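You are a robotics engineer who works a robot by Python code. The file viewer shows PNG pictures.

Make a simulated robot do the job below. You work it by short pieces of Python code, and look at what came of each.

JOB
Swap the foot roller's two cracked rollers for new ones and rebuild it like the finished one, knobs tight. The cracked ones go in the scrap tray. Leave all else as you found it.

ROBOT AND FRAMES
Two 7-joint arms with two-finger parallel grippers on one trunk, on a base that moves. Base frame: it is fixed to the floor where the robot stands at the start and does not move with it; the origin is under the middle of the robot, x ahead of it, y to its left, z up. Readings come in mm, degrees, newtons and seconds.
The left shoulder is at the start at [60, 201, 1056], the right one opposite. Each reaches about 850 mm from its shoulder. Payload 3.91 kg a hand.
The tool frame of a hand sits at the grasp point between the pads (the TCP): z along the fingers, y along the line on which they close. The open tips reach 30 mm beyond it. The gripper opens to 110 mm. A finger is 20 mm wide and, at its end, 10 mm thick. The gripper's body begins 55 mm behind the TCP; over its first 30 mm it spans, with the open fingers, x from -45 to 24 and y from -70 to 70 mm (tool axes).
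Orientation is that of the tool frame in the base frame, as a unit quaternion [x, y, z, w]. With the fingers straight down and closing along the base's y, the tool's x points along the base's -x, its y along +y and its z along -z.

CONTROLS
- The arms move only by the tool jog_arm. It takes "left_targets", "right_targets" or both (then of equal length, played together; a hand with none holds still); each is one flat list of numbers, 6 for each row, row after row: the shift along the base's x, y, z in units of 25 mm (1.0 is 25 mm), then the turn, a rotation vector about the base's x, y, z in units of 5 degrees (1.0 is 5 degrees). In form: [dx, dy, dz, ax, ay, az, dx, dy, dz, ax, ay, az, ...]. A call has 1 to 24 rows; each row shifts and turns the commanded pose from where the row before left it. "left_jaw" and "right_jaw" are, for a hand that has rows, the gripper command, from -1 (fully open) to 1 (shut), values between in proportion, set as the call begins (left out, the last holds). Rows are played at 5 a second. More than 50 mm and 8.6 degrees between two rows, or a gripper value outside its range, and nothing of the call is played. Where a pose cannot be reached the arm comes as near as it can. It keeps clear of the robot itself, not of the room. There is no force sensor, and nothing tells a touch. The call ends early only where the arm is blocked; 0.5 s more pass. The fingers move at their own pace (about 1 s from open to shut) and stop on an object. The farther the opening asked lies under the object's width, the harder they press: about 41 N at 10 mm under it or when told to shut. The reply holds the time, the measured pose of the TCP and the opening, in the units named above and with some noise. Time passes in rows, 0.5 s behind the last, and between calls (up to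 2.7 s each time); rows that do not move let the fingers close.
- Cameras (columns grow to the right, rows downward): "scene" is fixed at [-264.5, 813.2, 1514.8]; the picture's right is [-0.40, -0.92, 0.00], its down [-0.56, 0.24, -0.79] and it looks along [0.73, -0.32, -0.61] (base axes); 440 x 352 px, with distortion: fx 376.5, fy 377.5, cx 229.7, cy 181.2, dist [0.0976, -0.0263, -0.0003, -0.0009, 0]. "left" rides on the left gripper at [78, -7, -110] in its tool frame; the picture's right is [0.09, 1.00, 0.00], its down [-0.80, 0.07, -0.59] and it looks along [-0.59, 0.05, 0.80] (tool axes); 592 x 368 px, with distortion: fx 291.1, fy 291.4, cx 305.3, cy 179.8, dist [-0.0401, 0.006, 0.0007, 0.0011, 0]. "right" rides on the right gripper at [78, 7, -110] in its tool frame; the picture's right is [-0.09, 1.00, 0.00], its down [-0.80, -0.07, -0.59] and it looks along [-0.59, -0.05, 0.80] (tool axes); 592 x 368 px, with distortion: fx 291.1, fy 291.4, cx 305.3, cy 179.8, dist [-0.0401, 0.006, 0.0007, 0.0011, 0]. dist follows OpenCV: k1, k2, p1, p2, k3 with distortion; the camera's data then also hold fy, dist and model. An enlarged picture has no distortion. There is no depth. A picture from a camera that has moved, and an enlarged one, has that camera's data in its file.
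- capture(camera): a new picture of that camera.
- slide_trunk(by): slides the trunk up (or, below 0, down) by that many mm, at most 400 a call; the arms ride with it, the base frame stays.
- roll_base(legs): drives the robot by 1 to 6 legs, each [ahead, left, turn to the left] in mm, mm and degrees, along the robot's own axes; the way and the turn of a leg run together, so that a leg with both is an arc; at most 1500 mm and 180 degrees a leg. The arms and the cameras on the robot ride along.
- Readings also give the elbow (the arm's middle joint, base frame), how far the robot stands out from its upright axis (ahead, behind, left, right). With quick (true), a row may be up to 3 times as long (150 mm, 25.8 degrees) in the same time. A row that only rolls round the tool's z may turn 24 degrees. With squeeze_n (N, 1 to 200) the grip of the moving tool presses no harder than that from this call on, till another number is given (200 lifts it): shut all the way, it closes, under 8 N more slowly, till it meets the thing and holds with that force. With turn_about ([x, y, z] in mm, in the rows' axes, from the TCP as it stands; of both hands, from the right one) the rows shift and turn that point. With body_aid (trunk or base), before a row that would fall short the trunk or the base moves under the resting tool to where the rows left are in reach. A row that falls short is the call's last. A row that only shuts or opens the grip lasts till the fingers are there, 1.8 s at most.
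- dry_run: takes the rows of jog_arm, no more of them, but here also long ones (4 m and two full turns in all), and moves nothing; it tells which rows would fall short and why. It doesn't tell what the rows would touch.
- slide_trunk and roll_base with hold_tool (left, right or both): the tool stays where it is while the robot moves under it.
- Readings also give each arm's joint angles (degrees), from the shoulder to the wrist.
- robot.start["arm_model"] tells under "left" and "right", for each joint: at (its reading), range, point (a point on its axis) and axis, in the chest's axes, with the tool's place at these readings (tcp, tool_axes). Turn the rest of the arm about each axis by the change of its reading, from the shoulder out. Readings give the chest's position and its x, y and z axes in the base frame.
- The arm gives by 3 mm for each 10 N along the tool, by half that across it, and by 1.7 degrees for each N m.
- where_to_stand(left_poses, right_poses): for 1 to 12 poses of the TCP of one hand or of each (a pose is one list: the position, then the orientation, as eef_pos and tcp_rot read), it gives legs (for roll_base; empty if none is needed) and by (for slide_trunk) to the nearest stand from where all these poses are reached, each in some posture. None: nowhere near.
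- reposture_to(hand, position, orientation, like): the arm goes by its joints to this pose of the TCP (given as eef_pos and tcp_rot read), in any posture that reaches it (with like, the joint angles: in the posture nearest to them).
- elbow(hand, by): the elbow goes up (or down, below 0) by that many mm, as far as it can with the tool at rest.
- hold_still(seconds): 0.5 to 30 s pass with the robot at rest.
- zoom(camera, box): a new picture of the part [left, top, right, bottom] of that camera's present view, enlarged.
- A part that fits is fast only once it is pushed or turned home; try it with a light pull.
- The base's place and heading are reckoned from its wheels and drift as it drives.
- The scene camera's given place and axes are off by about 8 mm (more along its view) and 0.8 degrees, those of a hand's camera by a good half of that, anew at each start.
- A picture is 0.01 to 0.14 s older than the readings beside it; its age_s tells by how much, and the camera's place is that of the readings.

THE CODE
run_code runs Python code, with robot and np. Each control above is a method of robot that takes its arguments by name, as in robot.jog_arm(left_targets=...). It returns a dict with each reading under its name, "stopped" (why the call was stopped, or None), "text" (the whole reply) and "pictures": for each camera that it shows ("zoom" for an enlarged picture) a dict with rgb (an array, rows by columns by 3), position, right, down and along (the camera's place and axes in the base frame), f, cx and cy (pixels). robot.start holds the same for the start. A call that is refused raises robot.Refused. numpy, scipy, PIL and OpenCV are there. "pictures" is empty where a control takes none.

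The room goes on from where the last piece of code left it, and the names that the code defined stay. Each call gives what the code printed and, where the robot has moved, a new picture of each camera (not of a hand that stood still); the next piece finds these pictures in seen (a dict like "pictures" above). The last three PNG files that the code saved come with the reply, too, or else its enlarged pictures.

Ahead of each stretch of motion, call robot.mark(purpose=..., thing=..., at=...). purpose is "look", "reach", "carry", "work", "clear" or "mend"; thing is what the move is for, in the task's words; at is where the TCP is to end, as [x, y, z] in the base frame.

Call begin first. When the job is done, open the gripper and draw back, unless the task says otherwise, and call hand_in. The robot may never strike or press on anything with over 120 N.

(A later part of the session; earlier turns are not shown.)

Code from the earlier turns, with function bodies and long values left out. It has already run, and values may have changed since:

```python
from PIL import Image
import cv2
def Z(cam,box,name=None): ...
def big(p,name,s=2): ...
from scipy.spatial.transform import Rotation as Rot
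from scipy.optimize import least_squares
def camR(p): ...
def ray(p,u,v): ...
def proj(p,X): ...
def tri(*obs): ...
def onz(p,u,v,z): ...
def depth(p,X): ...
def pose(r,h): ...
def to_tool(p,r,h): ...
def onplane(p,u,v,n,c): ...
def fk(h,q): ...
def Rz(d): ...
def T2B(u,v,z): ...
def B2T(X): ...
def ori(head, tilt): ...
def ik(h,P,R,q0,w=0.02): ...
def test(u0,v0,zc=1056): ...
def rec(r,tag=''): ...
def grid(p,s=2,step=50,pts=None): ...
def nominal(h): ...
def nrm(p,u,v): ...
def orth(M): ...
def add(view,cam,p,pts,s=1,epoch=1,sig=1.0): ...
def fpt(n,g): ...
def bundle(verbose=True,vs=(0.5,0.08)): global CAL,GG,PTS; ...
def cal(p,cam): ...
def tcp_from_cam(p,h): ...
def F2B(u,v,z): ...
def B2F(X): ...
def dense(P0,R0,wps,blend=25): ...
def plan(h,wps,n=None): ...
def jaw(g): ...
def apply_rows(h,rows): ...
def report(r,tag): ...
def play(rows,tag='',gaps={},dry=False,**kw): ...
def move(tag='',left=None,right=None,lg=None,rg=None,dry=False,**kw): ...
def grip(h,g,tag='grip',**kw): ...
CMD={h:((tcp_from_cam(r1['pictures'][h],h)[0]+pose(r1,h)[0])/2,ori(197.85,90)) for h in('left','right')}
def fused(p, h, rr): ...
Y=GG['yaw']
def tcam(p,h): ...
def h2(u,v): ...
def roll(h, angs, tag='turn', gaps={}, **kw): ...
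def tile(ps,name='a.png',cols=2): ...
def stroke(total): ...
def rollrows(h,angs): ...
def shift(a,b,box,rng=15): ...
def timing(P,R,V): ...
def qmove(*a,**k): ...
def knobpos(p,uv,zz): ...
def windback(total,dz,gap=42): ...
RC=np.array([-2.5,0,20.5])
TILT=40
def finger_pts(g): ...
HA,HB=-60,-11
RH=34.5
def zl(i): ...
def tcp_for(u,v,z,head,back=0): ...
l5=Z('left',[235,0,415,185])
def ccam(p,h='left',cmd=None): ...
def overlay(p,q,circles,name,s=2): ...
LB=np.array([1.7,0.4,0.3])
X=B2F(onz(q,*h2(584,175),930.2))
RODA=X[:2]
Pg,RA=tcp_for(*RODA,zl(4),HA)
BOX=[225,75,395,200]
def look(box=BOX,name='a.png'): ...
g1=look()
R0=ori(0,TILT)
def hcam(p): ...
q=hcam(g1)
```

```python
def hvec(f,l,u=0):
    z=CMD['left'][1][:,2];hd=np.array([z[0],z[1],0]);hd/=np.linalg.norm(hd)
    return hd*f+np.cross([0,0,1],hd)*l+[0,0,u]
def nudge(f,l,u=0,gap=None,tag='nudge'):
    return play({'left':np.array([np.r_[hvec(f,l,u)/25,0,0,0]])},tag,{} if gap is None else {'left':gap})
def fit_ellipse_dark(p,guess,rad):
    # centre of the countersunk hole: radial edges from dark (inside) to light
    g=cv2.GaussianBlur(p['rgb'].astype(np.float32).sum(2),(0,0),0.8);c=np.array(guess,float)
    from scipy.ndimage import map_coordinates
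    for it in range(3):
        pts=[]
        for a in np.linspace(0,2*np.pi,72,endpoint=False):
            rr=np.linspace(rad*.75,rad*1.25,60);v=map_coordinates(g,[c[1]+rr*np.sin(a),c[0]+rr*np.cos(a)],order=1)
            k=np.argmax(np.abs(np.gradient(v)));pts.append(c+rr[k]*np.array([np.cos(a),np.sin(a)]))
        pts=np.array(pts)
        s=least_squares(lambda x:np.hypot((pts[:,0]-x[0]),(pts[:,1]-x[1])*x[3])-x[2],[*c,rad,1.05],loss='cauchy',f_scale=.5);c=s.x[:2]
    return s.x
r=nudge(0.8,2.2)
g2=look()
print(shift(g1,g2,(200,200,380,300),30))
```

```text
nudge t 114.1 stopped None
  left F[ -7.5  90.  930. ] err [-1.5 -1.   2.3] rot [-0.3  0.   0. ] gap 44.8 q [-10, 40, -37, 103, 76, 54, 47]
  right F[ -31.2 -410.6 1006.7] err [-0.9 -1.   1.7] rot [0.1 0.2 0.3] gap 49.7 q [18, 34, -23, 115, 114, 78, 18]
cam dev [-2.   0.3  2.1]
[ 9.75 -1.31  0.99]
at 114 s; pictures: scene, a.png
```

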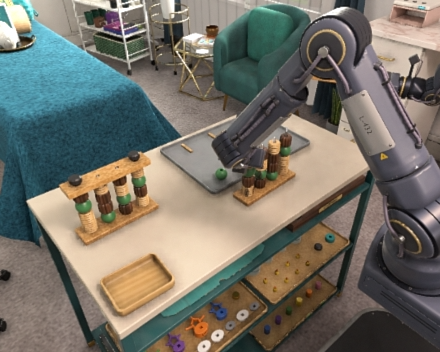

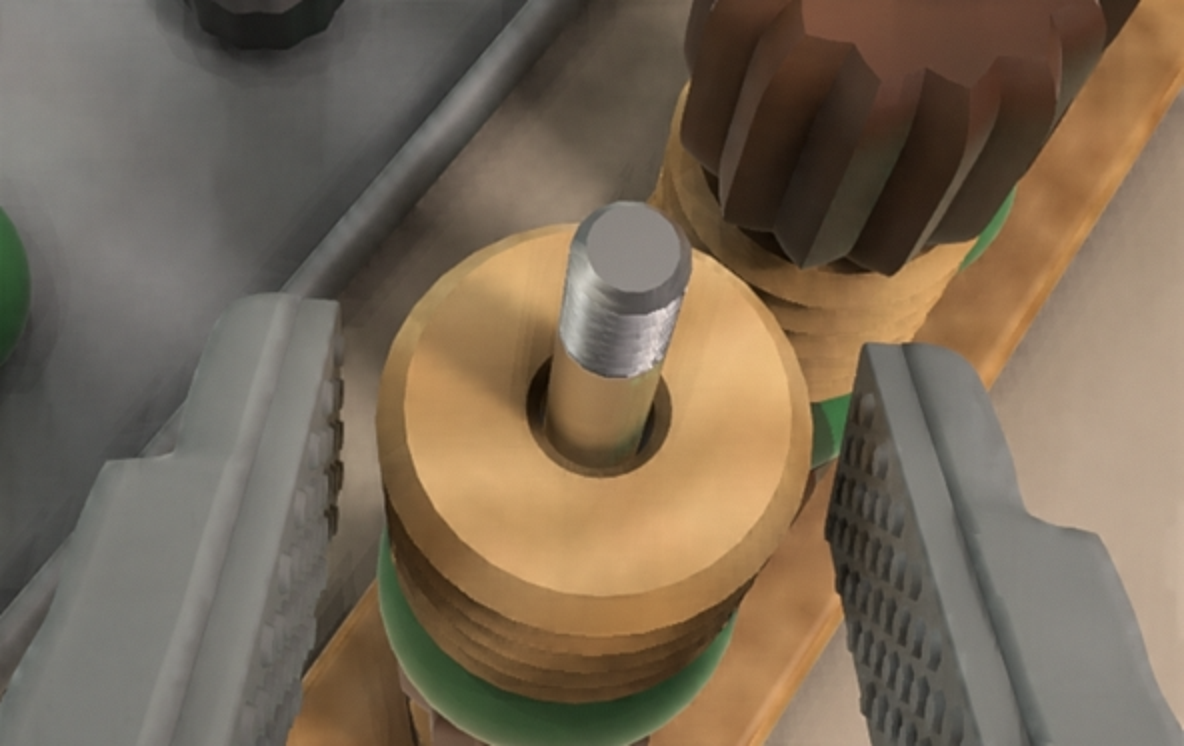

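```python
r=grip('left',0)
g3=look(name=None);GA4=CMD['left'][0].copy()
P1=tcp_for(75,262,779.6+RH/2,-30)
robot.mark(purpose='carry',thing='top ribbed roller of the left rod',at=P1[0].tolist())
r=move('lift A4',left=[(GA4+[0,0,72],None,20)])
g4=look(name=None);HOVA=CMD['left'][0].copy()
g4f=Z('left',[240,0,440,160]);rr4=Z('right',[0,70,130,200])
tile([g3,g4,g4f,rr4])
```

```text
grip t 115.4 stopped None
  left F[ -7.1  90.1 930.3] err [-1.2 -0.8  2.6] rot [-0.2  0.3  0.1] gap 33.3 q [-11, 40, -37, 103, 75, 54, 47]
  right F[ -31.1 -410.4 1006.7] err [-0.9 -0.8  1.7] rot [0.  0.1 0.2] gap 49.7 q [18, 34, -23, 115, 114, 78, 18]
cam dev [-2.8  1.   1.8]
lift A4 t 116.8 stopped None
  left F[  -6.3   90.5 1002.2] err [-0.6 -0.1  2.5] rot [-0.3  0.2 -0.1] gap 33.3 q [-18, 32, -42, 101, 66, 56, 60]
  right F[ -31.2 -410.7 1006.7] err [-0.9 -1.1  1.7] rot [0.1 0.2 0.3] gap 49.7 q [18, 34, -23, 115, 114, 78, 18]
cam dev [-1.2  0.5  1.9]
at 117 s; pictures: scene, left, a.png
```

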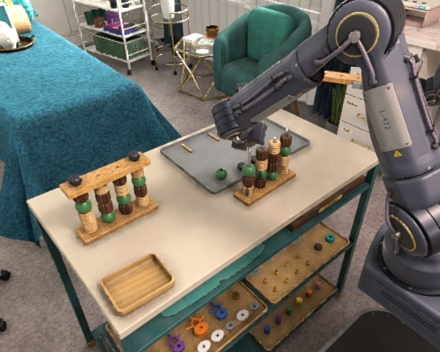

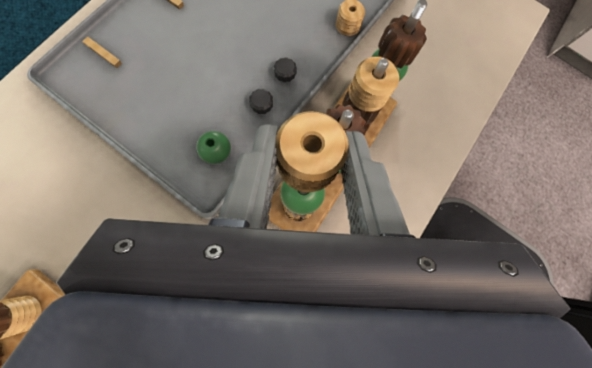

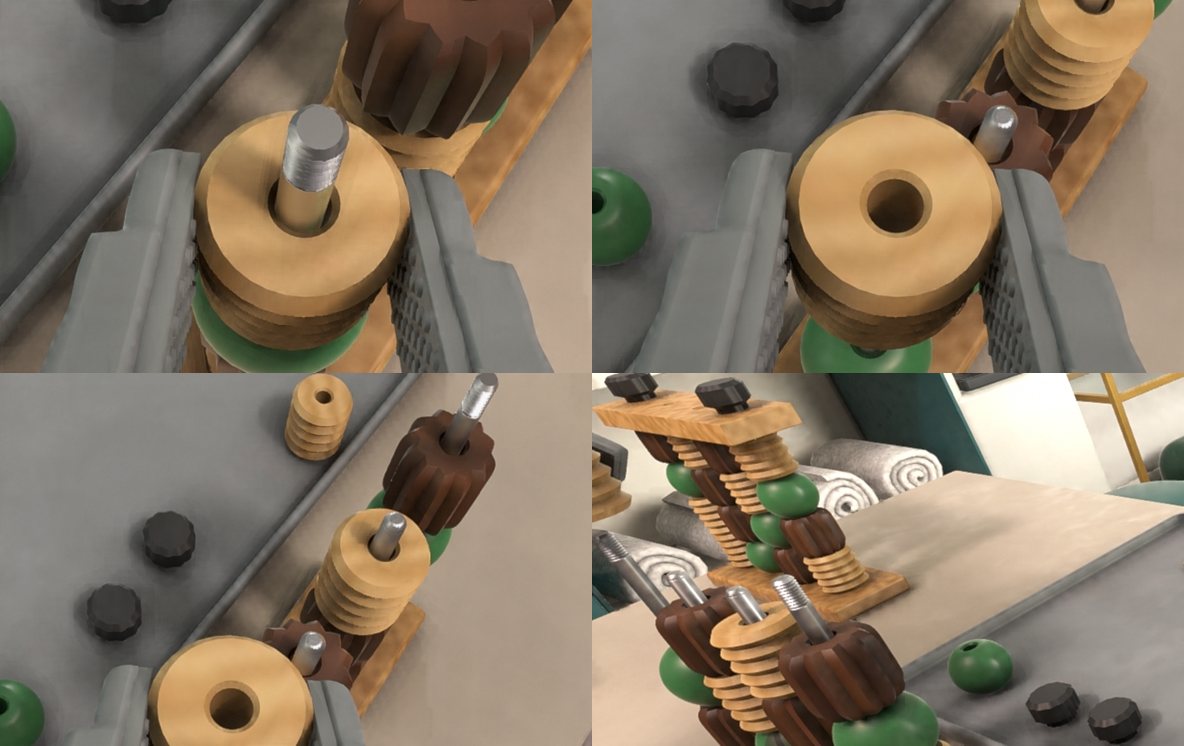

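```python
LB=np.array([-1.3,0,2.0])
q=hcam(g4f)
zc=CMD['left'][0][2]-GA4[2]+zl(4)   # height of the nominal roller centre
for dz in(-1.5,0,1.5):
    B_=onz(q,312,265,946-zc+dz);C_=onz(q,393,147,946-zc+dz);D_=onz(q,485,8,959.3-zc+dz)
    print(dz,B_,C_,D_,np.linalg.norm((B_-C_)[:2]),np.linalg.norm((D_-C_)[:2]),'A from B,C',2*B_-C_,'from B,D',B_+(B_-D_)/2)
print('hole',onz(hcam(g4),304,203,17.25))
# where the roller's axis is in command space
def rc_of(P,R): return B2F(P+LB+R@RC)
print(rc_of(GA4,RA))
PK={}
def parkpose(u,v,head,zcmd): 
    P,R=tcp_for(u,v,800,head);P[2]=zcmd;return P,R
ZT=GA4[2]-115
PK['A4']=parkpose(75,262,-30,ZT)
P,R=PK['A4']
wl=[(P*[1,1,0]+[0,0,ZT+90],R,45,50),(P+[0,0,10],R,40,0),(P,R,5)]
move(left=wl,dry=True)
r=move('park A4',left=wl)
g5=look(name=None);s5=Z('scene',[130,130,260,234]);tile([g5,s5])
```

```text
-1.5 [ 47.84 -26.94 -40.45] [ 91.59 -52.3  -40.45] [135.52 -78.14 -27.15] 50.57197295135573 50.96235837869667 A from B,C [  4.08  -1.59 -40.45] from B,D [  4.    -1.35 -47.1 ]
0 [ 47.07 -26.66 -38.95] [ 90.47 -51.81 -38.95] [133.92 -77.39 -25.65] 50.16069259077667 50.42115742281295 A from B,C [  3.67  -1.51 -38.95] from B,D [  3.65  -1.3  -45.6 ]
1.5 [ 46.3  -26.38 -37.45] [ 89.35 -51.32 -37.45] [132.33 -76.63 -24.15] 49.74941223019762 49.87995912984402 A from B,C [  3.26  -1.43 -37.45] from B,D [  3.29  -1.25 -44.1 ]
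hole [ 1.7  -0.   17.25]
[  0.12  78.68 914.65]
11 rows; every row is in reach
park A4 t 119.5 stopped None
  left F[ 63.3 268.5 817.6] err [-0.6 -0.3  4.9] rot [-0.1 -0.1  0.3] gap 33.3 q [12, 57, -36, 87, 98, 50, 44]
  right F[ -31.2 -410.3 1006.8] err [-1.  -0.7  1.8] rot [0.1 0.2 0.3] gap 49.7 q [18, 34, -23, 115, 114, 78, 18]
cam dev [-1.1 -0.1  4.3]
at 119 s; pictures: scene, right, left, a.png
```

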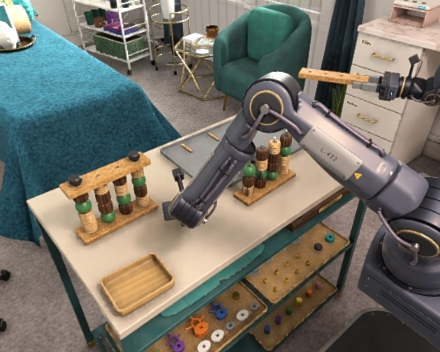

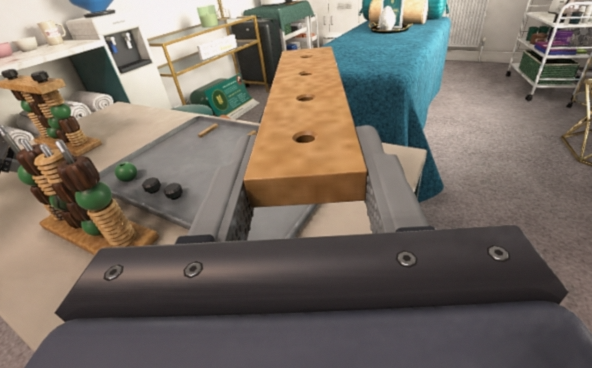

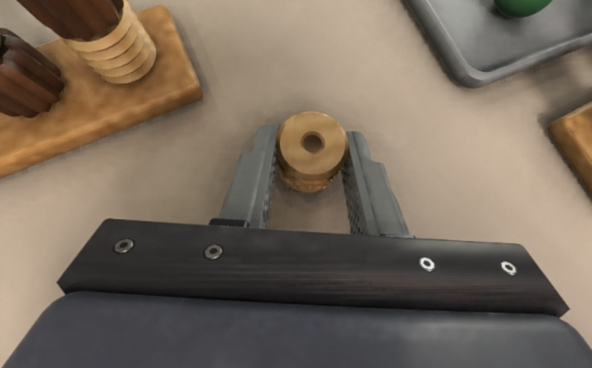

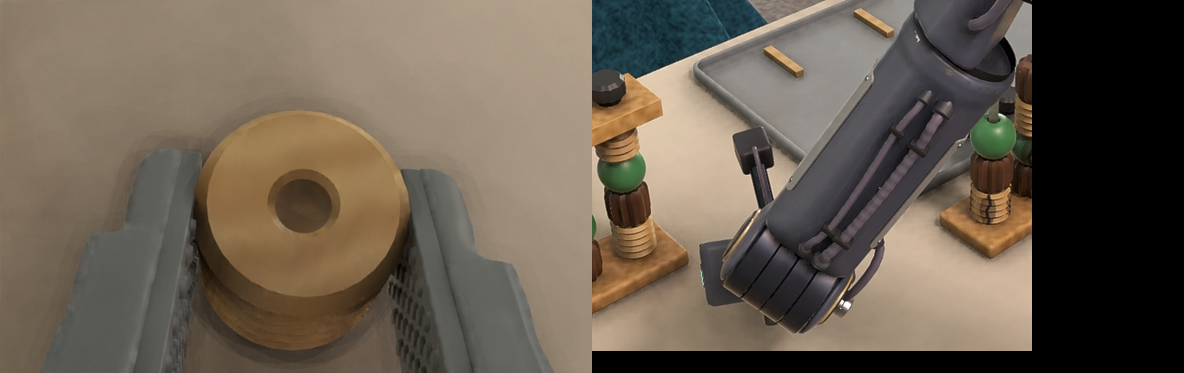

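```python
def rcf(u,v,z,head,back=0): return tcp_for(u,v,z,head,back)
RODA=rc_of(GA4,RA)[:2]+ (Rz(HA)@[1.7,0.3,0])[:2]   # rod axis in command space
ZOFF=rc_of(GA4,RA)[2]-zl(4);print(RODA,ZOFF)
robot.mark(purpose='clear',thing='top ribbed roller of the left rod',at=CMD['left'][0].tolist())
r=nudge(0,0,2.0);r=grip('left',47,'release')
PK['A4']=(CMD['left'][0].copy(),CMD['left'][1].copy());ZT=CMD['left'][0][2]
g6=look(name=None)
def retreat(d=38,up=12): return CMD['left'][0]+hvec(-d,0,d*0.6+up)
Pg,_=tcp_for(*RODA,zl(3)+0.8,HA)
hdA=Rz(Y+HA)@[1,0,0]
wl=[(retreat(),None,35,20),(Pg-hdA*60+[0,0,14],RA,45,25),(Pg-hdA*22,RA,30,8),(Pg,RA,12)]
rows,Pk,Qk=plan('left',wl);print(np.array([B2F(p+q.as_matrix()@[0,0,30]) for p,q in zip(Pk,Qk)]).round())
robot.mark(purpose='reach',thing='green roller of the left rod',at=Pg.tolist())
r=move('to A3',left=wl)
g7=look()
Image.fromarray(g6['rgb']).save('b.png')
```

```text
[ 1.23 77.35] 1.7000000000000455
nudge t 119.9 stopped None
  left F[ 62.2 268.8 817.4] err [-1.8 -0.4  2.7] rot [-0.1 -0.1  0.3] gap 33.3 q [12, 57, -36, 87, 98, 50, 44]
  right F[ -31.2 -410.3 1006.9] err [-1.  -0.7  1.9] rot [0.1 0.1 0.3] gap 49.7 q [18, 34, -23, 115, 114, 78, 18]
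release t 120.7 stopped None
  left F[ 62.5 268.7 817.7] err [-1.5 -0.4  3. ] rot [-0.   0.   0.4] gap 47.7 q [12, 57, -36, 87, 98, 50, 44]
  right F[ -31.2 -410.3 1006.9] err [-1.  -0.7  1.9] rot [0.1 0.2 0.3] gap 49.7 q [18, 34, -23, 115, 114, 78, 18]
cam dev [-1.2 -0.6  2.7]
[[ 84. 257. 795.]
 [ 76. 262. 804.]
 [ 57. 271. 823.]
 [ 38. 247. 841.]
 [ 19. 207. 855.]
 [ -0. 168. 870.]
 [-18. 131. 883.]
 [-13. 104. 880.]
 [ -4.  88. 874.]
 [  2.  78. 873.]
 [  7.  69. 873.]]
to A3 t 123.1 stopped None
  left F[ -8.1  89.8 894.8] err [-3.5 -0.6  2.5] rot [-0.2  0.4  0.2] gap 47.7 q [-8, 45, -36, 103, 81, 54, 41]
  right F[ -31.2 -410.7 1006.8] err [-0.9 -1.1  1.8] rot [0.1 0.2 0.3] gap 49.7 q [18, 34, -23, 115, 114, 78, 18]
cam dev [-2.4 -0.9  1.7]
at 123 s; pictures: scene, right, left, a.png, b.png
```

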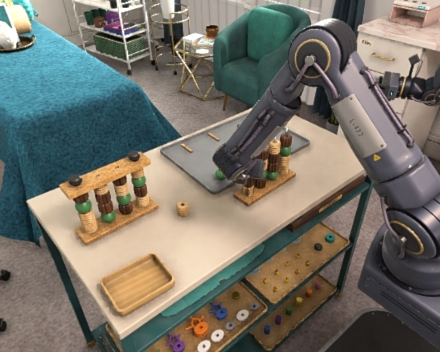

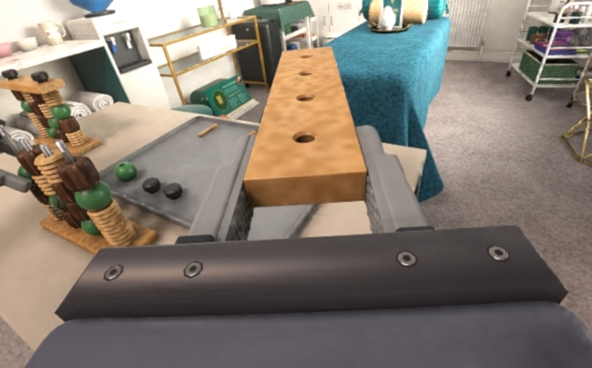

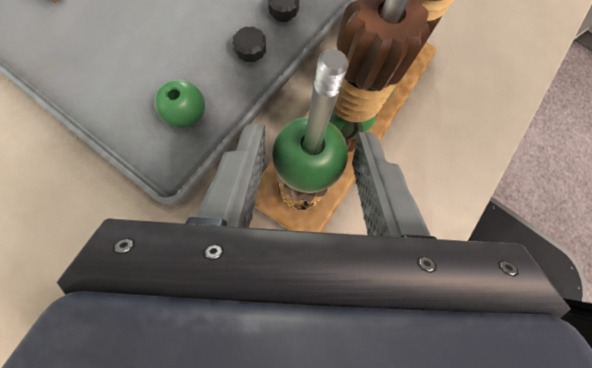

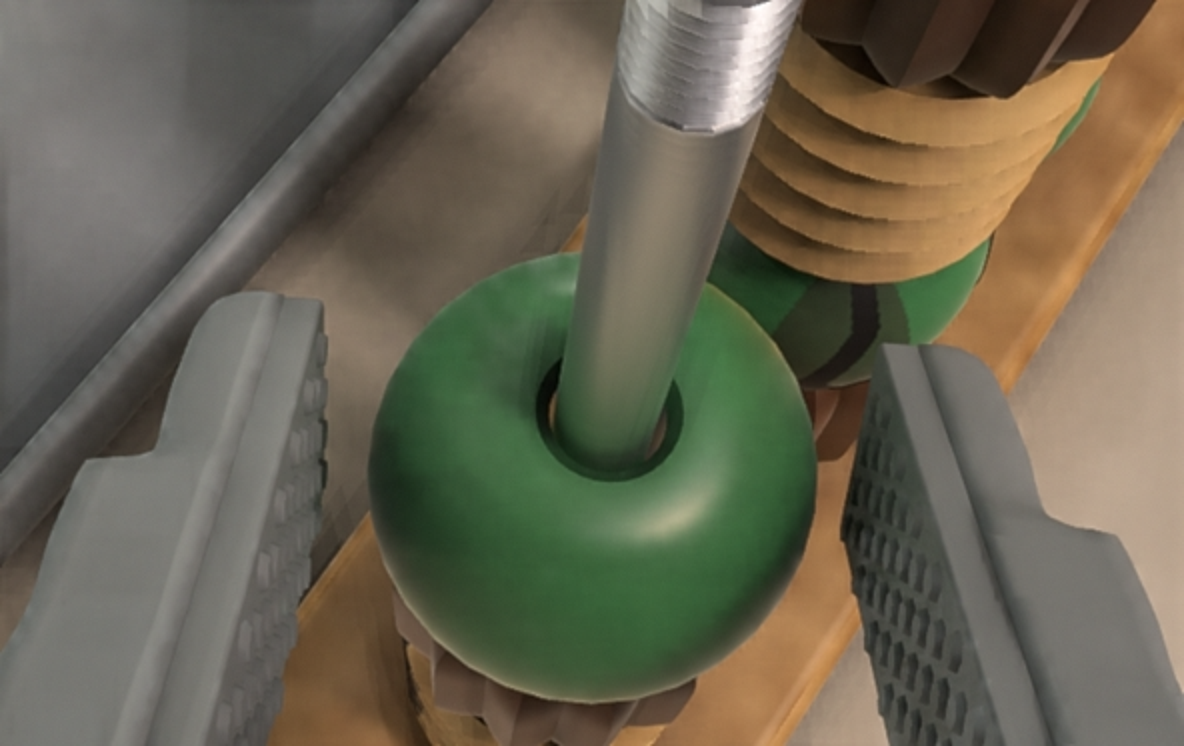

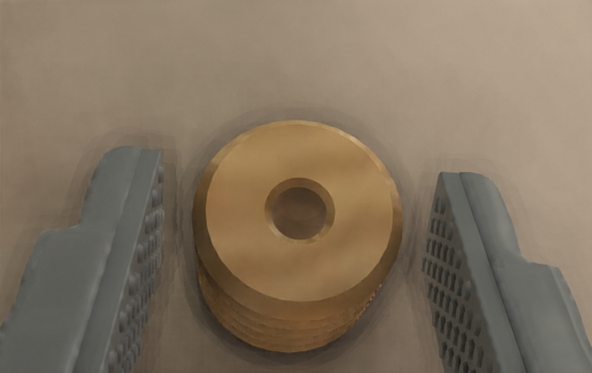

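```python
print(onz(hcam(g7),*h2(610,415),17.25))
r=grip('left',0);GA3=CMD['left'][0].copy();g8=look(name=None)
PK['A3']=parkpose(45,210,-30,ZT+(GA3[2]-GA4[2]+RH)-0.3)
P,R=PK['A3'];top=GA3*[1,1,0]+[0,0,GA4[2]+80]
wl=[(top,None,22,8),(P*[1,1,0]+[0,0,ZT+100],R,45,45),(P+[0,0,10],R,40,0),(P,R,5)]
rows,Pk,Qk=plan('left',wl);print(np.array([B2F(p+LB+q.as_matrix()@RC) for p,q in zip(Pk,Qk)]).round())
```

```text
[ 1.01 -0.16 17.25]
grip t 124.4 stopped None
  left F[ -8.1  89.8 894.3] err [-3.5 -0.6  2. ] rot [-0.4  0.3  0.2] gap 36.7 q [-8, 45, -36, 103, 81, 54, 41]
  right F[ -31.2 -410.6 1006.7] err [-0.9 -1.   1.7] rot [0.1 0.2 0.3] gap 49.7 q [18, 34, -23, 115, 114, 78, 18]
cam dev [-3.9 -2.3  1.3]
[[  1.  77. 879.]
 [  1.  77. 892.]
 [  1.  77. 913.]
 [  1.  77. 935.]
 [  1.  77. 956.]
 [  1.  77. 978.]
 [  4.  84. 990.]
 [ 13. 112. 970.]
 [ 25. 147. 946.]
 [ 36. 181. 921.]
 [ 43. 204. 891.]
 [ 45. 210. 852.]
 [ 45. 210. 823.]
 [ 45. 210. 810.]
 [ 45. 210. 805.]
 [ 45. 210. 800.]]
at 124 s; pictures: scene, left, 178_zoom.png
```

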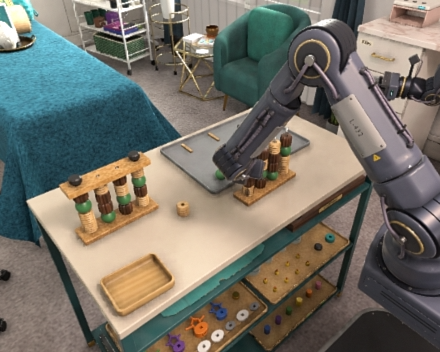

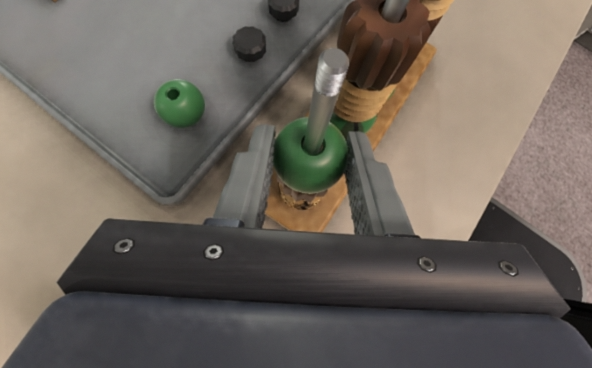

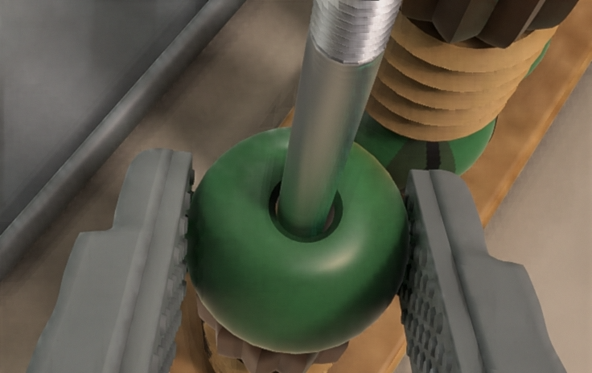

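```python
def seq(h,*parts):
    save=(CMD[h][0].copy(),CMD[h][1].copy());out=[]
    for w in parts:
        rows=plan(h,w)[0];apply_rows(h,rows);out.append(rows)
    CMD[h]=save;return np.vstack(out)
def show(rows,pt=RC,h='left'):
    P,R=CMD[h];o=[]
    for w in rows:
        P=P+w[:3]*25;R=Rot.from_rotvec(np.radians(w[3:]*5)).as_matrix()@R;o.append(B2F(P+LB+R@np.array(pt)))
    print(np.array(o).round().astype(int).tolist())
ZTOP=GA4[2]+80
def lift_part(): return [(CMD['left'][0]*[1,1,0]+[0,0,ZTOP],None,24)]
def park_part(P,R,via=100): return [(P*[1,1,0]+[0,0,ZT+via],R,45,45),(P+[0,0,10],R,40,0),(P,R,5)]
rows=seq('left',lift_part(),park_part(P,R,130));show(rows)
robot.mark(purpose='carry',thing='green roller of the left rod',at=P.tolist())
r=play({'left':rows},'park A3')
g9=look(name=None);tile([g8,g9])
```

```text
[[1, 77, 891], [1, 77, 914], [1, 77, 937], [1, 77, 960], [1, 77, 983], [1, 77, 995], [4, 87, 990], [12, 109, 979], [23, 142, 964], [34, 176, 947], [42, 200, 925], [45, 210, 888], [45, 210, 850], [45, 210, 822], [45, 210, 810], [45, 210, 805], [45, 210, 800]]
park A3 t 128.2 stopped None
  left F[ 34.9 214.1 814.3] err [ 1.7 -2.1  0.8] rot [-0.1 -0.2 -0.1] gap 36.7 q [5, 55, -36, 98, 108, 49, 34]
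  right F[ -31.2 -410.4 1006.8] err [-1.  -0.8  1.8] rot [0.1 0.3 0.1] gap 49.7 q [18, 34, -23, 115, 114, 78, 18]
cam dev [ 0.5 -2.6  2.1]
at 128 s; pictures: scene, right, left, a.png
```

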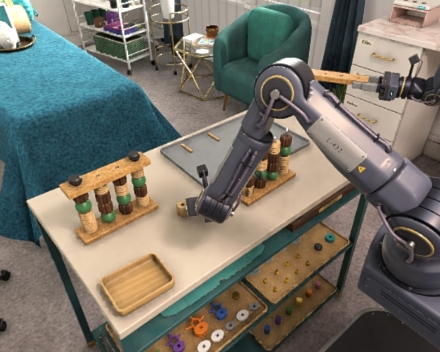

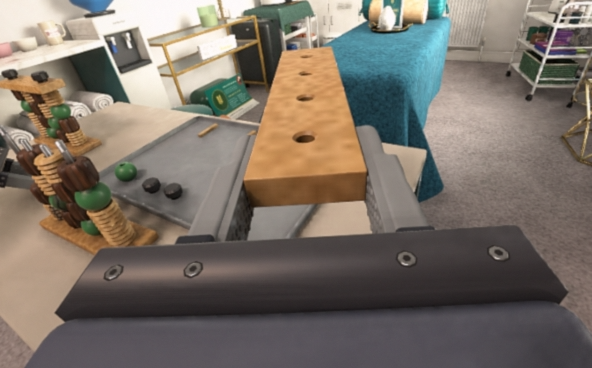

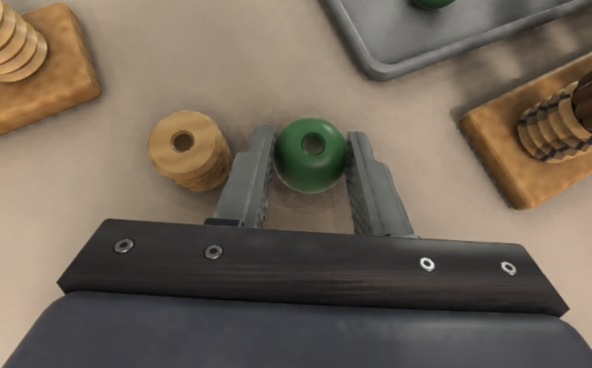

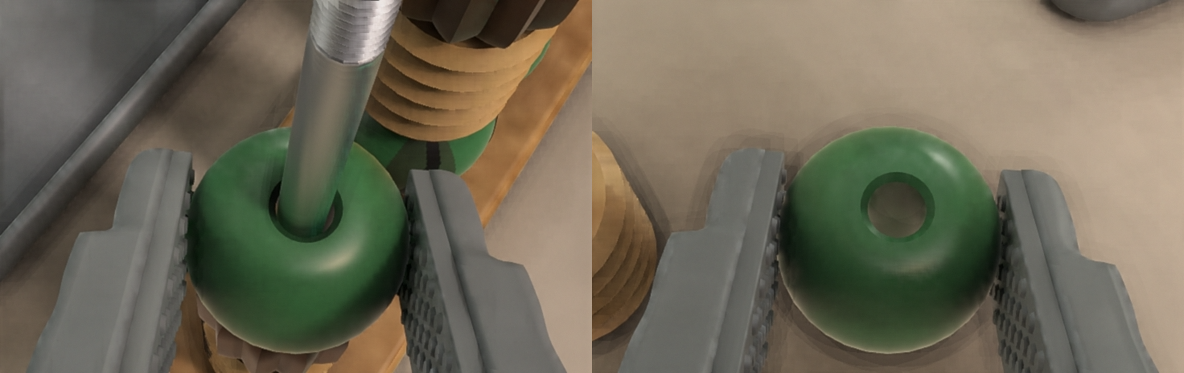

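```python
robot.mark(purpose='clear',thing='green roller of the left rod',at=CMD['left'][0].tolist())
r=grip('left',46,'release');PK['A3']=(CMD['left'][0].copy(),CMD['left'][1].copy())
g10=look(name=None)
def to_rod(rod,level,head,dz=0.8,pre=None):
    Pg,R=tcp_for(*rod,zl(level)+dz,head);hd=Rz(Y+head)@[1,0,0]
    return Pg,R,hd
Pg,R,hd=to_rod(RODA,2,HA)
wl=[(retreat(),None,35,20),(Pg-hd*62+[0,0,22],R,45,25),(Pg-hd*22,R,30,8),(Pg,R,12)]
show(plan('left',wl)[0],[0,0,30])
robot.mark(purpose='reach',thing='brown roller of the left rod',at=Pg.tolist())
r=move('to A2',left=wl)
g11=look()
Image.fromarray(g10['rgb']).save('b.png')
```

```text
release t 129.0 stopped None
  left F[ 35.1 215.7 815.4] err [ 1.3 -0.5  1.9] rot [-0.1 -0.1  0.2] gap 45.5 q [5, 55, -36, 98, 108, 49, 34]
  right F[ -31.2 -410.4 1006.8] err [-1.  -0.8  1.8] rot [0.  0.1 0.2] gap 49.7 q [18, 34, -23, 115, 114, 78, 18]
cam dev [ 0.6 -1.8  2.6]
[[45, 210, 805], [26, 219, 825], [11, 204, 837], [0, 178, 845], [-12, 151, 854], [-21, 128, 858], [-14, 104, 850], [-5, 88, 841], [1, 78, 841], [6, 70, 841]]
to A2 t 131.5 stopped None
  left F[ -6.9  88.4 860.4] err [-1.9 -1.5  2.6] rot [-0.   0.2  0.2] gap 45.5 q [-6, 50, -35, 102, 86, 54, 35]
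  right F[ -31.2 -410.7 1006.7] err [-0.9 -1.1  1.7] rot [0.  0.1 0. ] gap 49.7 q [18, 34, -23, 115, 114, 78, 18]
cam dev [-1.4 -1.5  2. ]
at 132 s; pictures: scene, right, left, a.png, b.png
```

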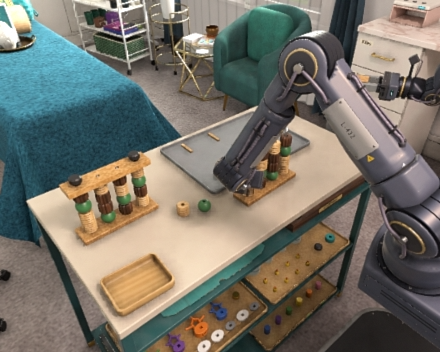

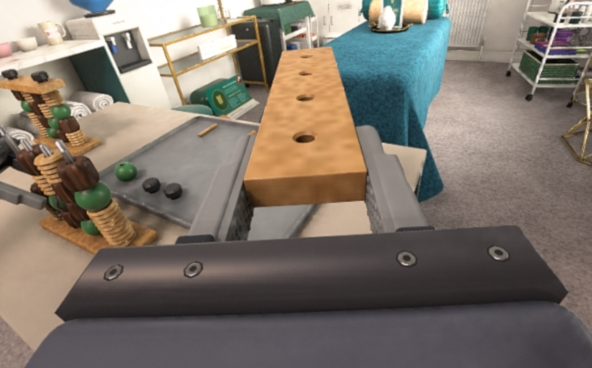

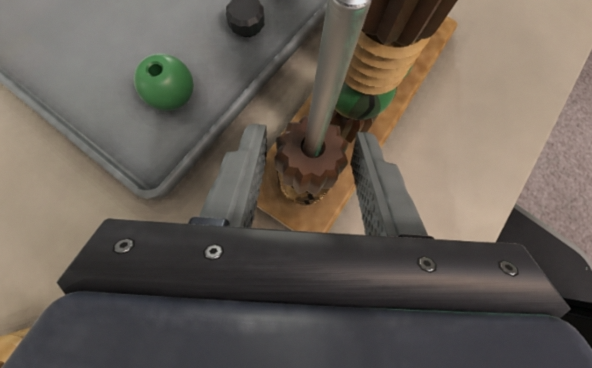

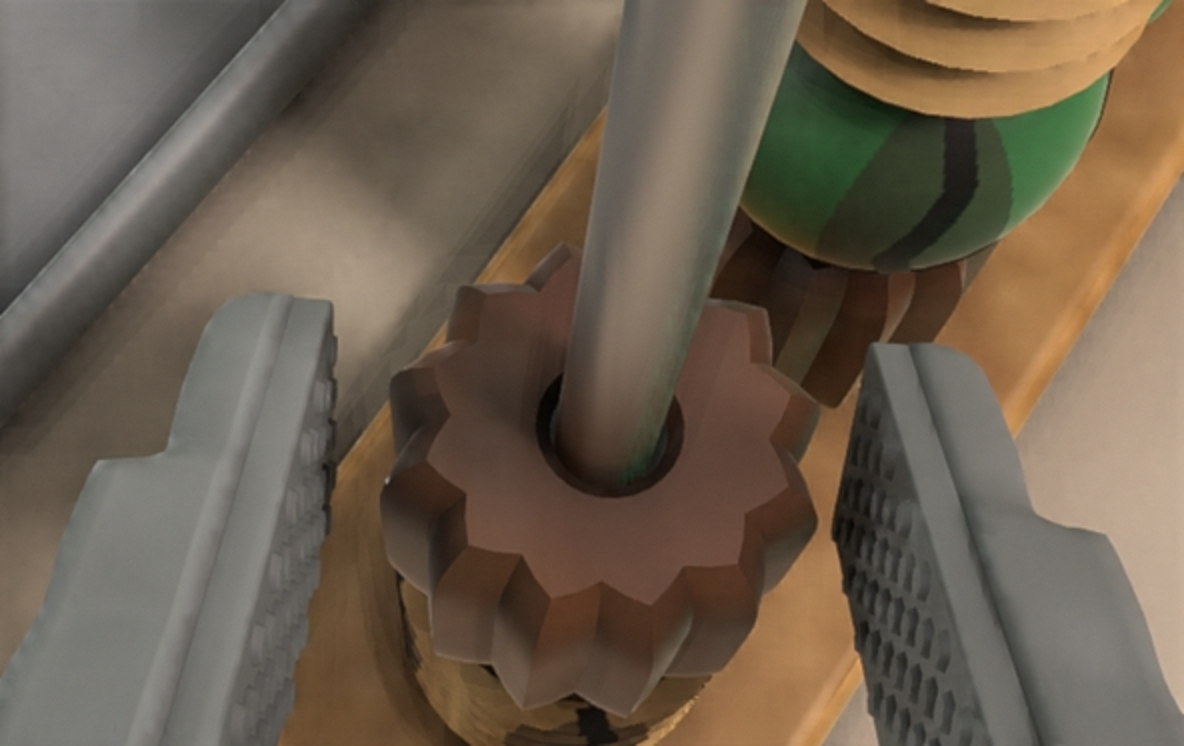

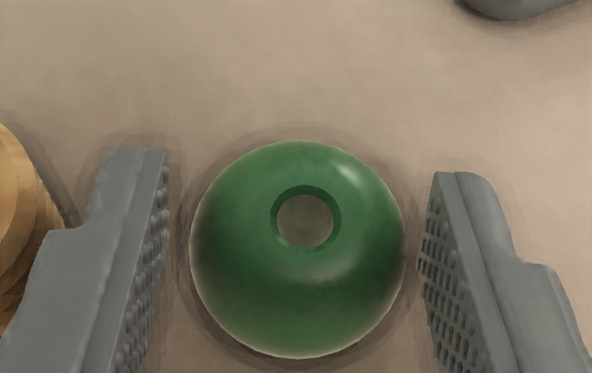

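```python
print(onz(hcam(g11),*h2(611,430),17.25))
for k in('A4','A3'): PK[k]=(PK[k][0]-[0,0,3.6],PK[k][1])
ZP=PK['A3'][0][2];print(ZP,PK['A4'][0][2])
r=grip('left',0);GA2=CMD['left'][0].copy();g12=look(name=None)
P,R=parkpose(14,160,-30,ZP)
rows=seq('left',lift_part(),park_part(P,R,150));show(rows)
robot.mark(purpose='carry',thing='brown roller of the left rod',at=P.tolist())
r=play({'left':rows},'park A2')
g13=look(name=None);tile([g12,g13])
```

```text
[-0.22 -0.3  17.25]
809.9422571063715 811.1422571063715
grip t 132.7 stopped None
  left F[ -7.2  88.8 860.2] err [-2.3 -1.2  2.4] rot [-0.2 -0.   0. ] gap 35.5 q [-6, 50, -35, 102, 86, 54, 35]
  right F[ -31.2 -410.6 1006.7] err [-0.9 -1.   1.7] rot [0.1 0.2 0.3] gap 49.7 q [18, 34, -23, 115, 114, 78, 18]
cam dev [-3.1 -1.1  2.1]
[[1, 77, 856], [1, 77, 877], [1, 77, 898], [1, 77, 920], [1, 77, 941], [1, 77, 963], [1, 77, 984], [1, 77, 995], [2, 83, 992], [4, 96, 985], [8, 116, 974], [11, 135, 963], [13, 149, 948], [14, 160, 916], [14, 160, 878], [14, 160, 842], [14, 160, 816], [14, 160, 806], [14, 160, 801], [14, 160, 797]]
park A2 t 137.2 stopped None
  left F[  1.7 165.6 812. ] err [-0.9 -1.4  2.1] rot [-0.1  0.   0.3] gap 35.5 q [-2, 55, -38, 109, 119, 50, 25]
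  right F[ -31.3 -410.5 1006.8] err [-1.  -0.9  1.8] rot [0.1 0.2 0.3] gap 49.7 q [18, 34, -23, 115, 114, 78, 18]
cam dev [-1.4 -0.6  2.4]
at 137 s; pictures: scene, left, a.png
```

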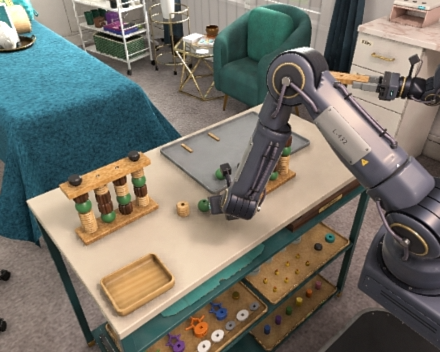

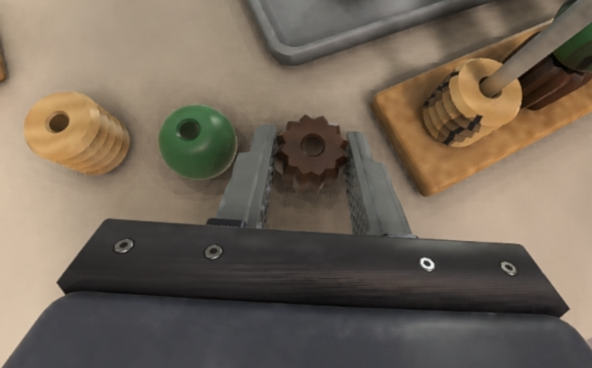

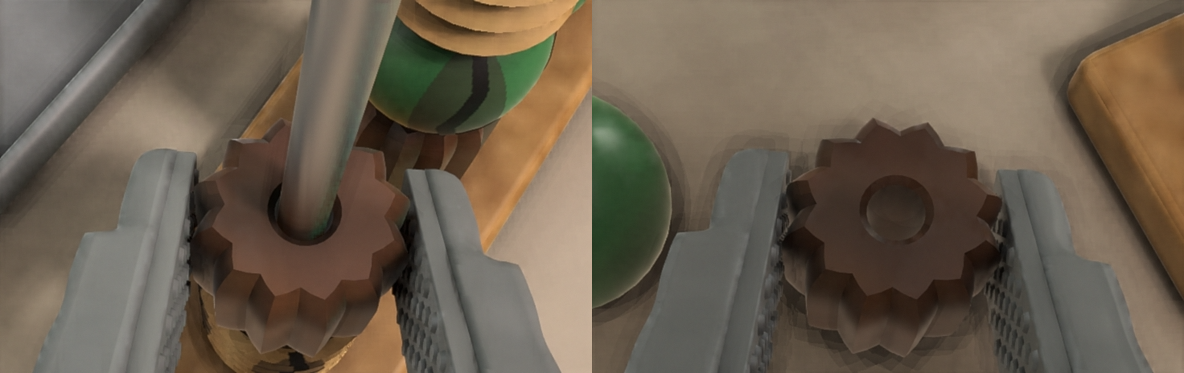

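```python
def boxpts(x,y,z,step=6):
    ax=[np.linspace(a,b,max(2,int(np.ceil((b-a)/step))+1)) for a,b in(x,y,z)]
    G=np.array(np.meshgrid(*ax,indexing='ij')).reshape(3,-1).T
    m=np.zeros(len(G),bool)
    for i,(a,b) in enumerate((x,y,z)): m|=np.isclose(G[:,i],a)|np.isclose(G[:,i],b)
    return G[m]
def handpts(g):
    parts={}
    f=[]
    for s in(-1,1):
        f+=[boxpts((-10,10),sorted((s*g/2,s*(g/2+10))),(5,30),2.5),boxpts((-10,10),sorted((s*g/2,s*(g/2+15))),(-55,3),4)]
    parts['finger']=np.vstack(f)
    parts['body']=np.vstack([boxpts((-24,24),(-64,64),(-100,-55)),boxpts((-45,-24),(-22,22),(-105,-58))])
    pos,Rm=nominal('left');parts['camera']=boxpts((-19,19),(-19,19),(-40,4))@Rm+pos
    a=np.linspace(0,2*np.pi,24,endpoint=False)
    parts['wrist']=np.vstack([np.c_[rr*np.cos(a),rr*np.sin(a),0*a+z] for z,rr in[(-105,42),(-125,42),(-145,45),(-165,55),(-185,62),(-205,65),(-230,62),(-255,45)]])
    return parts
OB={}
def cyl(n,u,v,r,z0,z1): OB[n]=('c',u,v,r,z0,z1)
def box(n,u0,u1,v0,v1,z0,z1): OB[n]=('b',u0,u1,v0,v1,z0,z1)
box('table',-160,400,-430,570,700,779);box('base',-32,32,-110,110,779,792);box('model',140,212,298,520,779,968)
box('trayrim_front',68,76,-305,138,779,791);box('trayrim_left',68,370,130,140,779,791)
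for n,b_ in dict(s1=(-104,-96,416,562),s2=(-3,8,414,552),s3=(-104,6,414,422),s4=(-104,8,548,562)).items(): box('scrap_'+n,*b_,779,806)
cyl('rodA',1,77.4,4,792,959.5);cyl('rodB',.7,25.4,4,792,946);cyl('C',.3,-26.5,18,792,930);cyl('C1',.3,-26.5,19,802,817);cyl('rodC',.3,-26.5,4,792,946);cyl('D',0,-78.6,19,792,930);cyl('rodD',0,-78.6,4,792,959.5)
cyl('B1',.7,25.4,18,792,826.7);cyl('B2',.7,25.4,19,826.7,861);cyl('B3',.7,25.4,17.5,861,895.7);cyl('B4',.7,25.4,18,895.7,930);cyl('A1',1,77.4,17.5,792,826.7)
cyl('pA4',75,262,17.5,779,814);cyl('pA3',45,210,19,779,814);cyl('pA2',14,160,18,779,814);cyl('newG',120.5,74,19,782,817);cyl('newR',85.7,-179.6,17.5,782,817)
cyl('kA',111,-6,15,782,804);cyl('kD',113,-63,15,782,804)
def sd(o,X):
    if o[0]=='c': d=np.c_[np.hypot(X[:,0]-o[1],X[:,1]-o[2])-o[3],np.maximum(o[4]-X[:,2],X[:,2]-o[5])]
    else: d=np.c_[np.maximum(o[1]-X[:,0],X[:,0]-o[2]),np.maximum(o[3]-X[:,1],X[:,1]-o[4]),np.maximum(o[5]-X[:,2],X[:,2]-o[6])]
    return (np.linalg.norm(np.maximum(d,0),axis=1)+np.minimum(d.max(1),0)).min()
def check(rows,g,held=False,lim=14,skip=()):
    parts=handpts(g)
    if held:
        a=np.linspace(0,2*np.pi,24,endpoint=False)
        parts['held']=np.vstack([np.c_[18.5*np.cos(a),18.5*np.sin(a),0*a+z] for z in(-17,0,17)]+[np.c_[11*np.cos(a),11*np.sin(a),0*a-17]])@R0+RC
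    P,R=CMD['left'];res={};Q=Rz(-GG['yaw']);c=np.array([GG['cx'],GG['cy'],0])
    for i,w in enumerate(rows):
        for k in range(4):
            P=P+w[:3]*25/4;R=Rot.from_rotvec(np.radians(w[3:]*5/4)).as_matrix()@R
            for pn,pts in parts.items():
                X=(P+LB+pts@R.T-c)@Q.T
                for on,o in OB.items():
                    if on in skip: continue
                    d=sd(o,X)
                    if d<res.get((pn,on),(lim,))[0]: res[(pn,on)]=(round(d,1),i)
    print(len(rows),'rows; near:',{f'{a}-{b}':(float(d),i) for (a,b),(d,i) in sorted(res.items(),key=lambda t:t[1])})
Pg,R,hd=to_rod(RODA,1,HA,1.2)
wl=[(retreat(34,22),None,35,15),(Pg-hd*48+[0,0,42],R,45,15),(Pg-hd*16+[0,0,10],R,30,8),(Pg,R,12)]
rows=plan('left',wl)[0];check(rows,46);show(rows)
```

```text
10 rows; near: {'finger-pA2': (5.0, 1), 'finger-A1': (5.3, 8), 'finger-pA3': (5.7, 0), 'finger-base': (6.8, 9), 'finger-table': (8.4, 0), 'finger-B1': (11.4, 9)}
[[7, 164, 806], [-8, 173, 828], [-16, 167, 841], [-18, 152, 845], [-20, 138, 848], [-22, 123, 851], [-16, 107, 839], [-8, 93, 823], [-3, 84, 816], [1, 77, 811]]
at 137 s; pictures: none, as the robot has not moved
```

```python
robot.mark(purpose='clear',thing='brown roller of the left rod',at=CMD['left'][0].tolist())
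r=grip('left',45,'release');PK['A2']=(CMD['left'][0].copy(),CMD['left'][1].copy())
g14=look(name=None)
robot.mark(purpose='reach',thing='cracked ribbed roller',at=Pg.tolist())
r=play({'left':rows},'to A1')
g15=look(name=None);tile([g14,g15])
```

```text
release t 137.9 stopped None
  left F[  1.7 166.3 812.1] err [-1.1 -0.7  2.2] rot [-0.1  0.   0.3] gap 45.3 q [-2, 55, -38, 109, 119, 50, 25]
  right F[ -31.2 -410.5 1006.7] err [-0.9 -0.9  1.7] rot [0.1 0.2 0.1] gap 49.7 q [18, 34, -23, 115, 114, 78, 18]
cam dev [-2.  -1.2  2.1]
to A1 t 140.3 stopped None
  left F[ -6.7  87.3 825.3] err [-1.3 -2.4  1.6] rot [-0.4  0.1  0.3] gap 45.3 q [-5, 56, -36, 101, 91, 57, 31]
  right F[ -31.1 -410.6 1006.7] err [-0.8 -1.   1.7] rot [0.1 0.2 0.3] gap 49.7 q [18, 34, -23, 115, 114, 78, 18]
cam dev [-2.  -1.3  0.7]
at 140 s; pictures: scene, left, a.png
```

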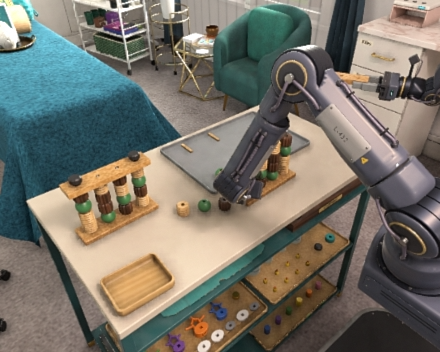

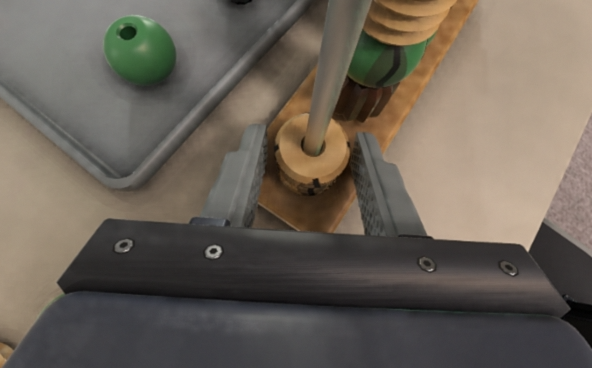

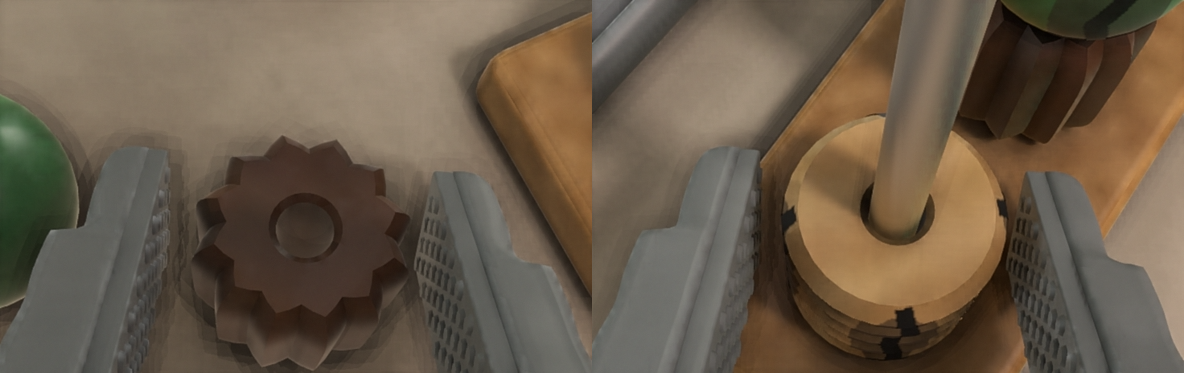

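```python
print(onz(hcam(g15),306,211,17.25))
r=grip('left',0,squeeze_n=22);GA1=CMD['left'][0].copy();g16=look(name=None)
del OB['A1']
P,R=parkpose(-38,512,-20,ZP+4)
rows=seq('left',lift_part(),[(P*[1,1,0]+[0,0,ZP+110],R,45,60),(P+[0,0,10],R,40,0),(P,R,5)]);show(rows);check(rows,34,True,skip=('rodA',))
play({'left':rows},dry=True) if len(rows)<=24 else print(len(rows))
```

```text
[ 0.41 -0.38 17.25]
grip t 141.4 stopped None
  left F[ -6.   87.9 825.3] err [-0.9 -1.7  1.6] rot [-0.1 -0.   0.2] gap 33.7 q [-6, 56, -37, 101, 91, 57, 31]
  right F[ -31.2 -410.6 1006.8] err [-0.9 -1.   1.8] rot [0.  0.1 0.2] gap 49.7 q [18, 34, -23, 115, 114, 78, 18]
cam dev [-1.3 -0.5  1.8]
[[1, 77, 823], [1, 77, 845], [1, 77, 868], [1, 77, 891], [1, 77, 914], [1, 77, 937], [1, 77, 960], [1, 77, 983], [1, 77, 995], [0, 90, 992], [-2, 120, 986], [-6, 162, 977], [-10, 206, 969], [-14, 250, 960], [-18, 294, 951], [-22, 338, 942], [-26, 382, 933], [-30, 426, 924], [-34, 470, 915], [-37, 505, 892], [-38, 512, 853], [-38, 512, 823], [-38, 512, 811], [-38, 512, 806], [-38, 512, 801]]
25 rows; near: {'finger-scrap_s4': (0.4, 24), 'held-base': (4.7, 0), 'held-table': (4.8, 24), 'finger-base': (9.8, 0), 'finger-table': (10.0, 24), 'finger-B2': (10.4, 0), 'finger-B1': (11.4, 0), 'finger-B4': (11.4, 4), 'finger-scrap_s2': (11.4, 24), 'finger-B3': (11.9, 2)}
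25
at 141 s; pictures: scene, left, 199_zoom.png
```

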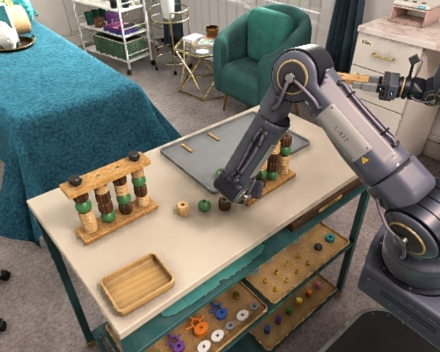

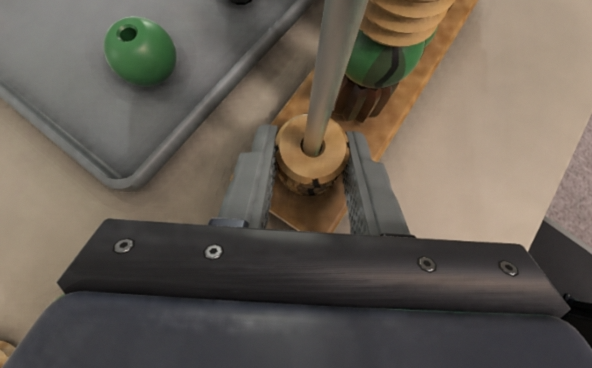

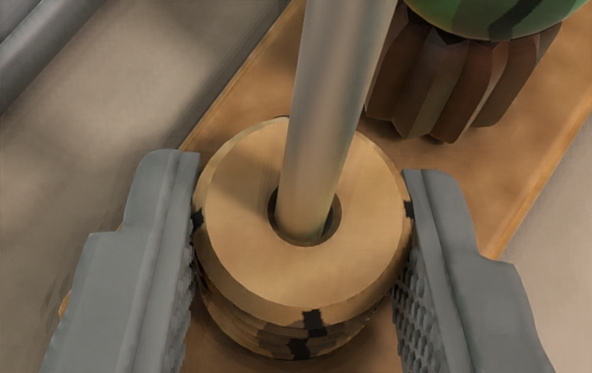

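```python
P,R=parkpose(-40,470,-35,ZP+4)
rows=seq('left',lift_part(),[(P*[1,1,0]+[0,0,ZT+100],R,45,40),(P+[0,0,50],R,40)]);check(rows,34,True,skip=('rodA',))
d=robot.dry_run(left_targets=[float(x) for x in rows.ravel()]);print(d['text']);assert 'every row is in reach' in d['text']
robot.mark(purpose='carry',thing='cracked ribbed roller',at=P.tolist())
r=play({'left':rows},'over scrap')
g17=look([170,20,450,240]);
```

```text
21 rows; near: {'held-base': (4.7, 0), 'finger-base': (9.8, 0), 'finger-B2': (10.4, 0), 'finger-B1': (11.4, 0), 'finger-B4': (11.4, 4), 'finger-B3': (11.9, 2)}
every row is in reach
over scrap t 146.6 stopped None
  left F[-51.  477.3 865.2] err [-0.6 -0.6  1.3] rot [-0.  -0.1  0.2] gap 33.7 q [35, 55, -47, 68, 82, 80, 49]
  right F[ -31.7 -409.1 1007.1] err [-1.9  0.2  2.1] rot [0.  0.1 0.3] gap 49.7 q [18, 34, -23, 115, 114, 78, 18]
cam dev [-0.7  0.4  1. ]
at 147 s; pictures: scene, right, left, a.png
```

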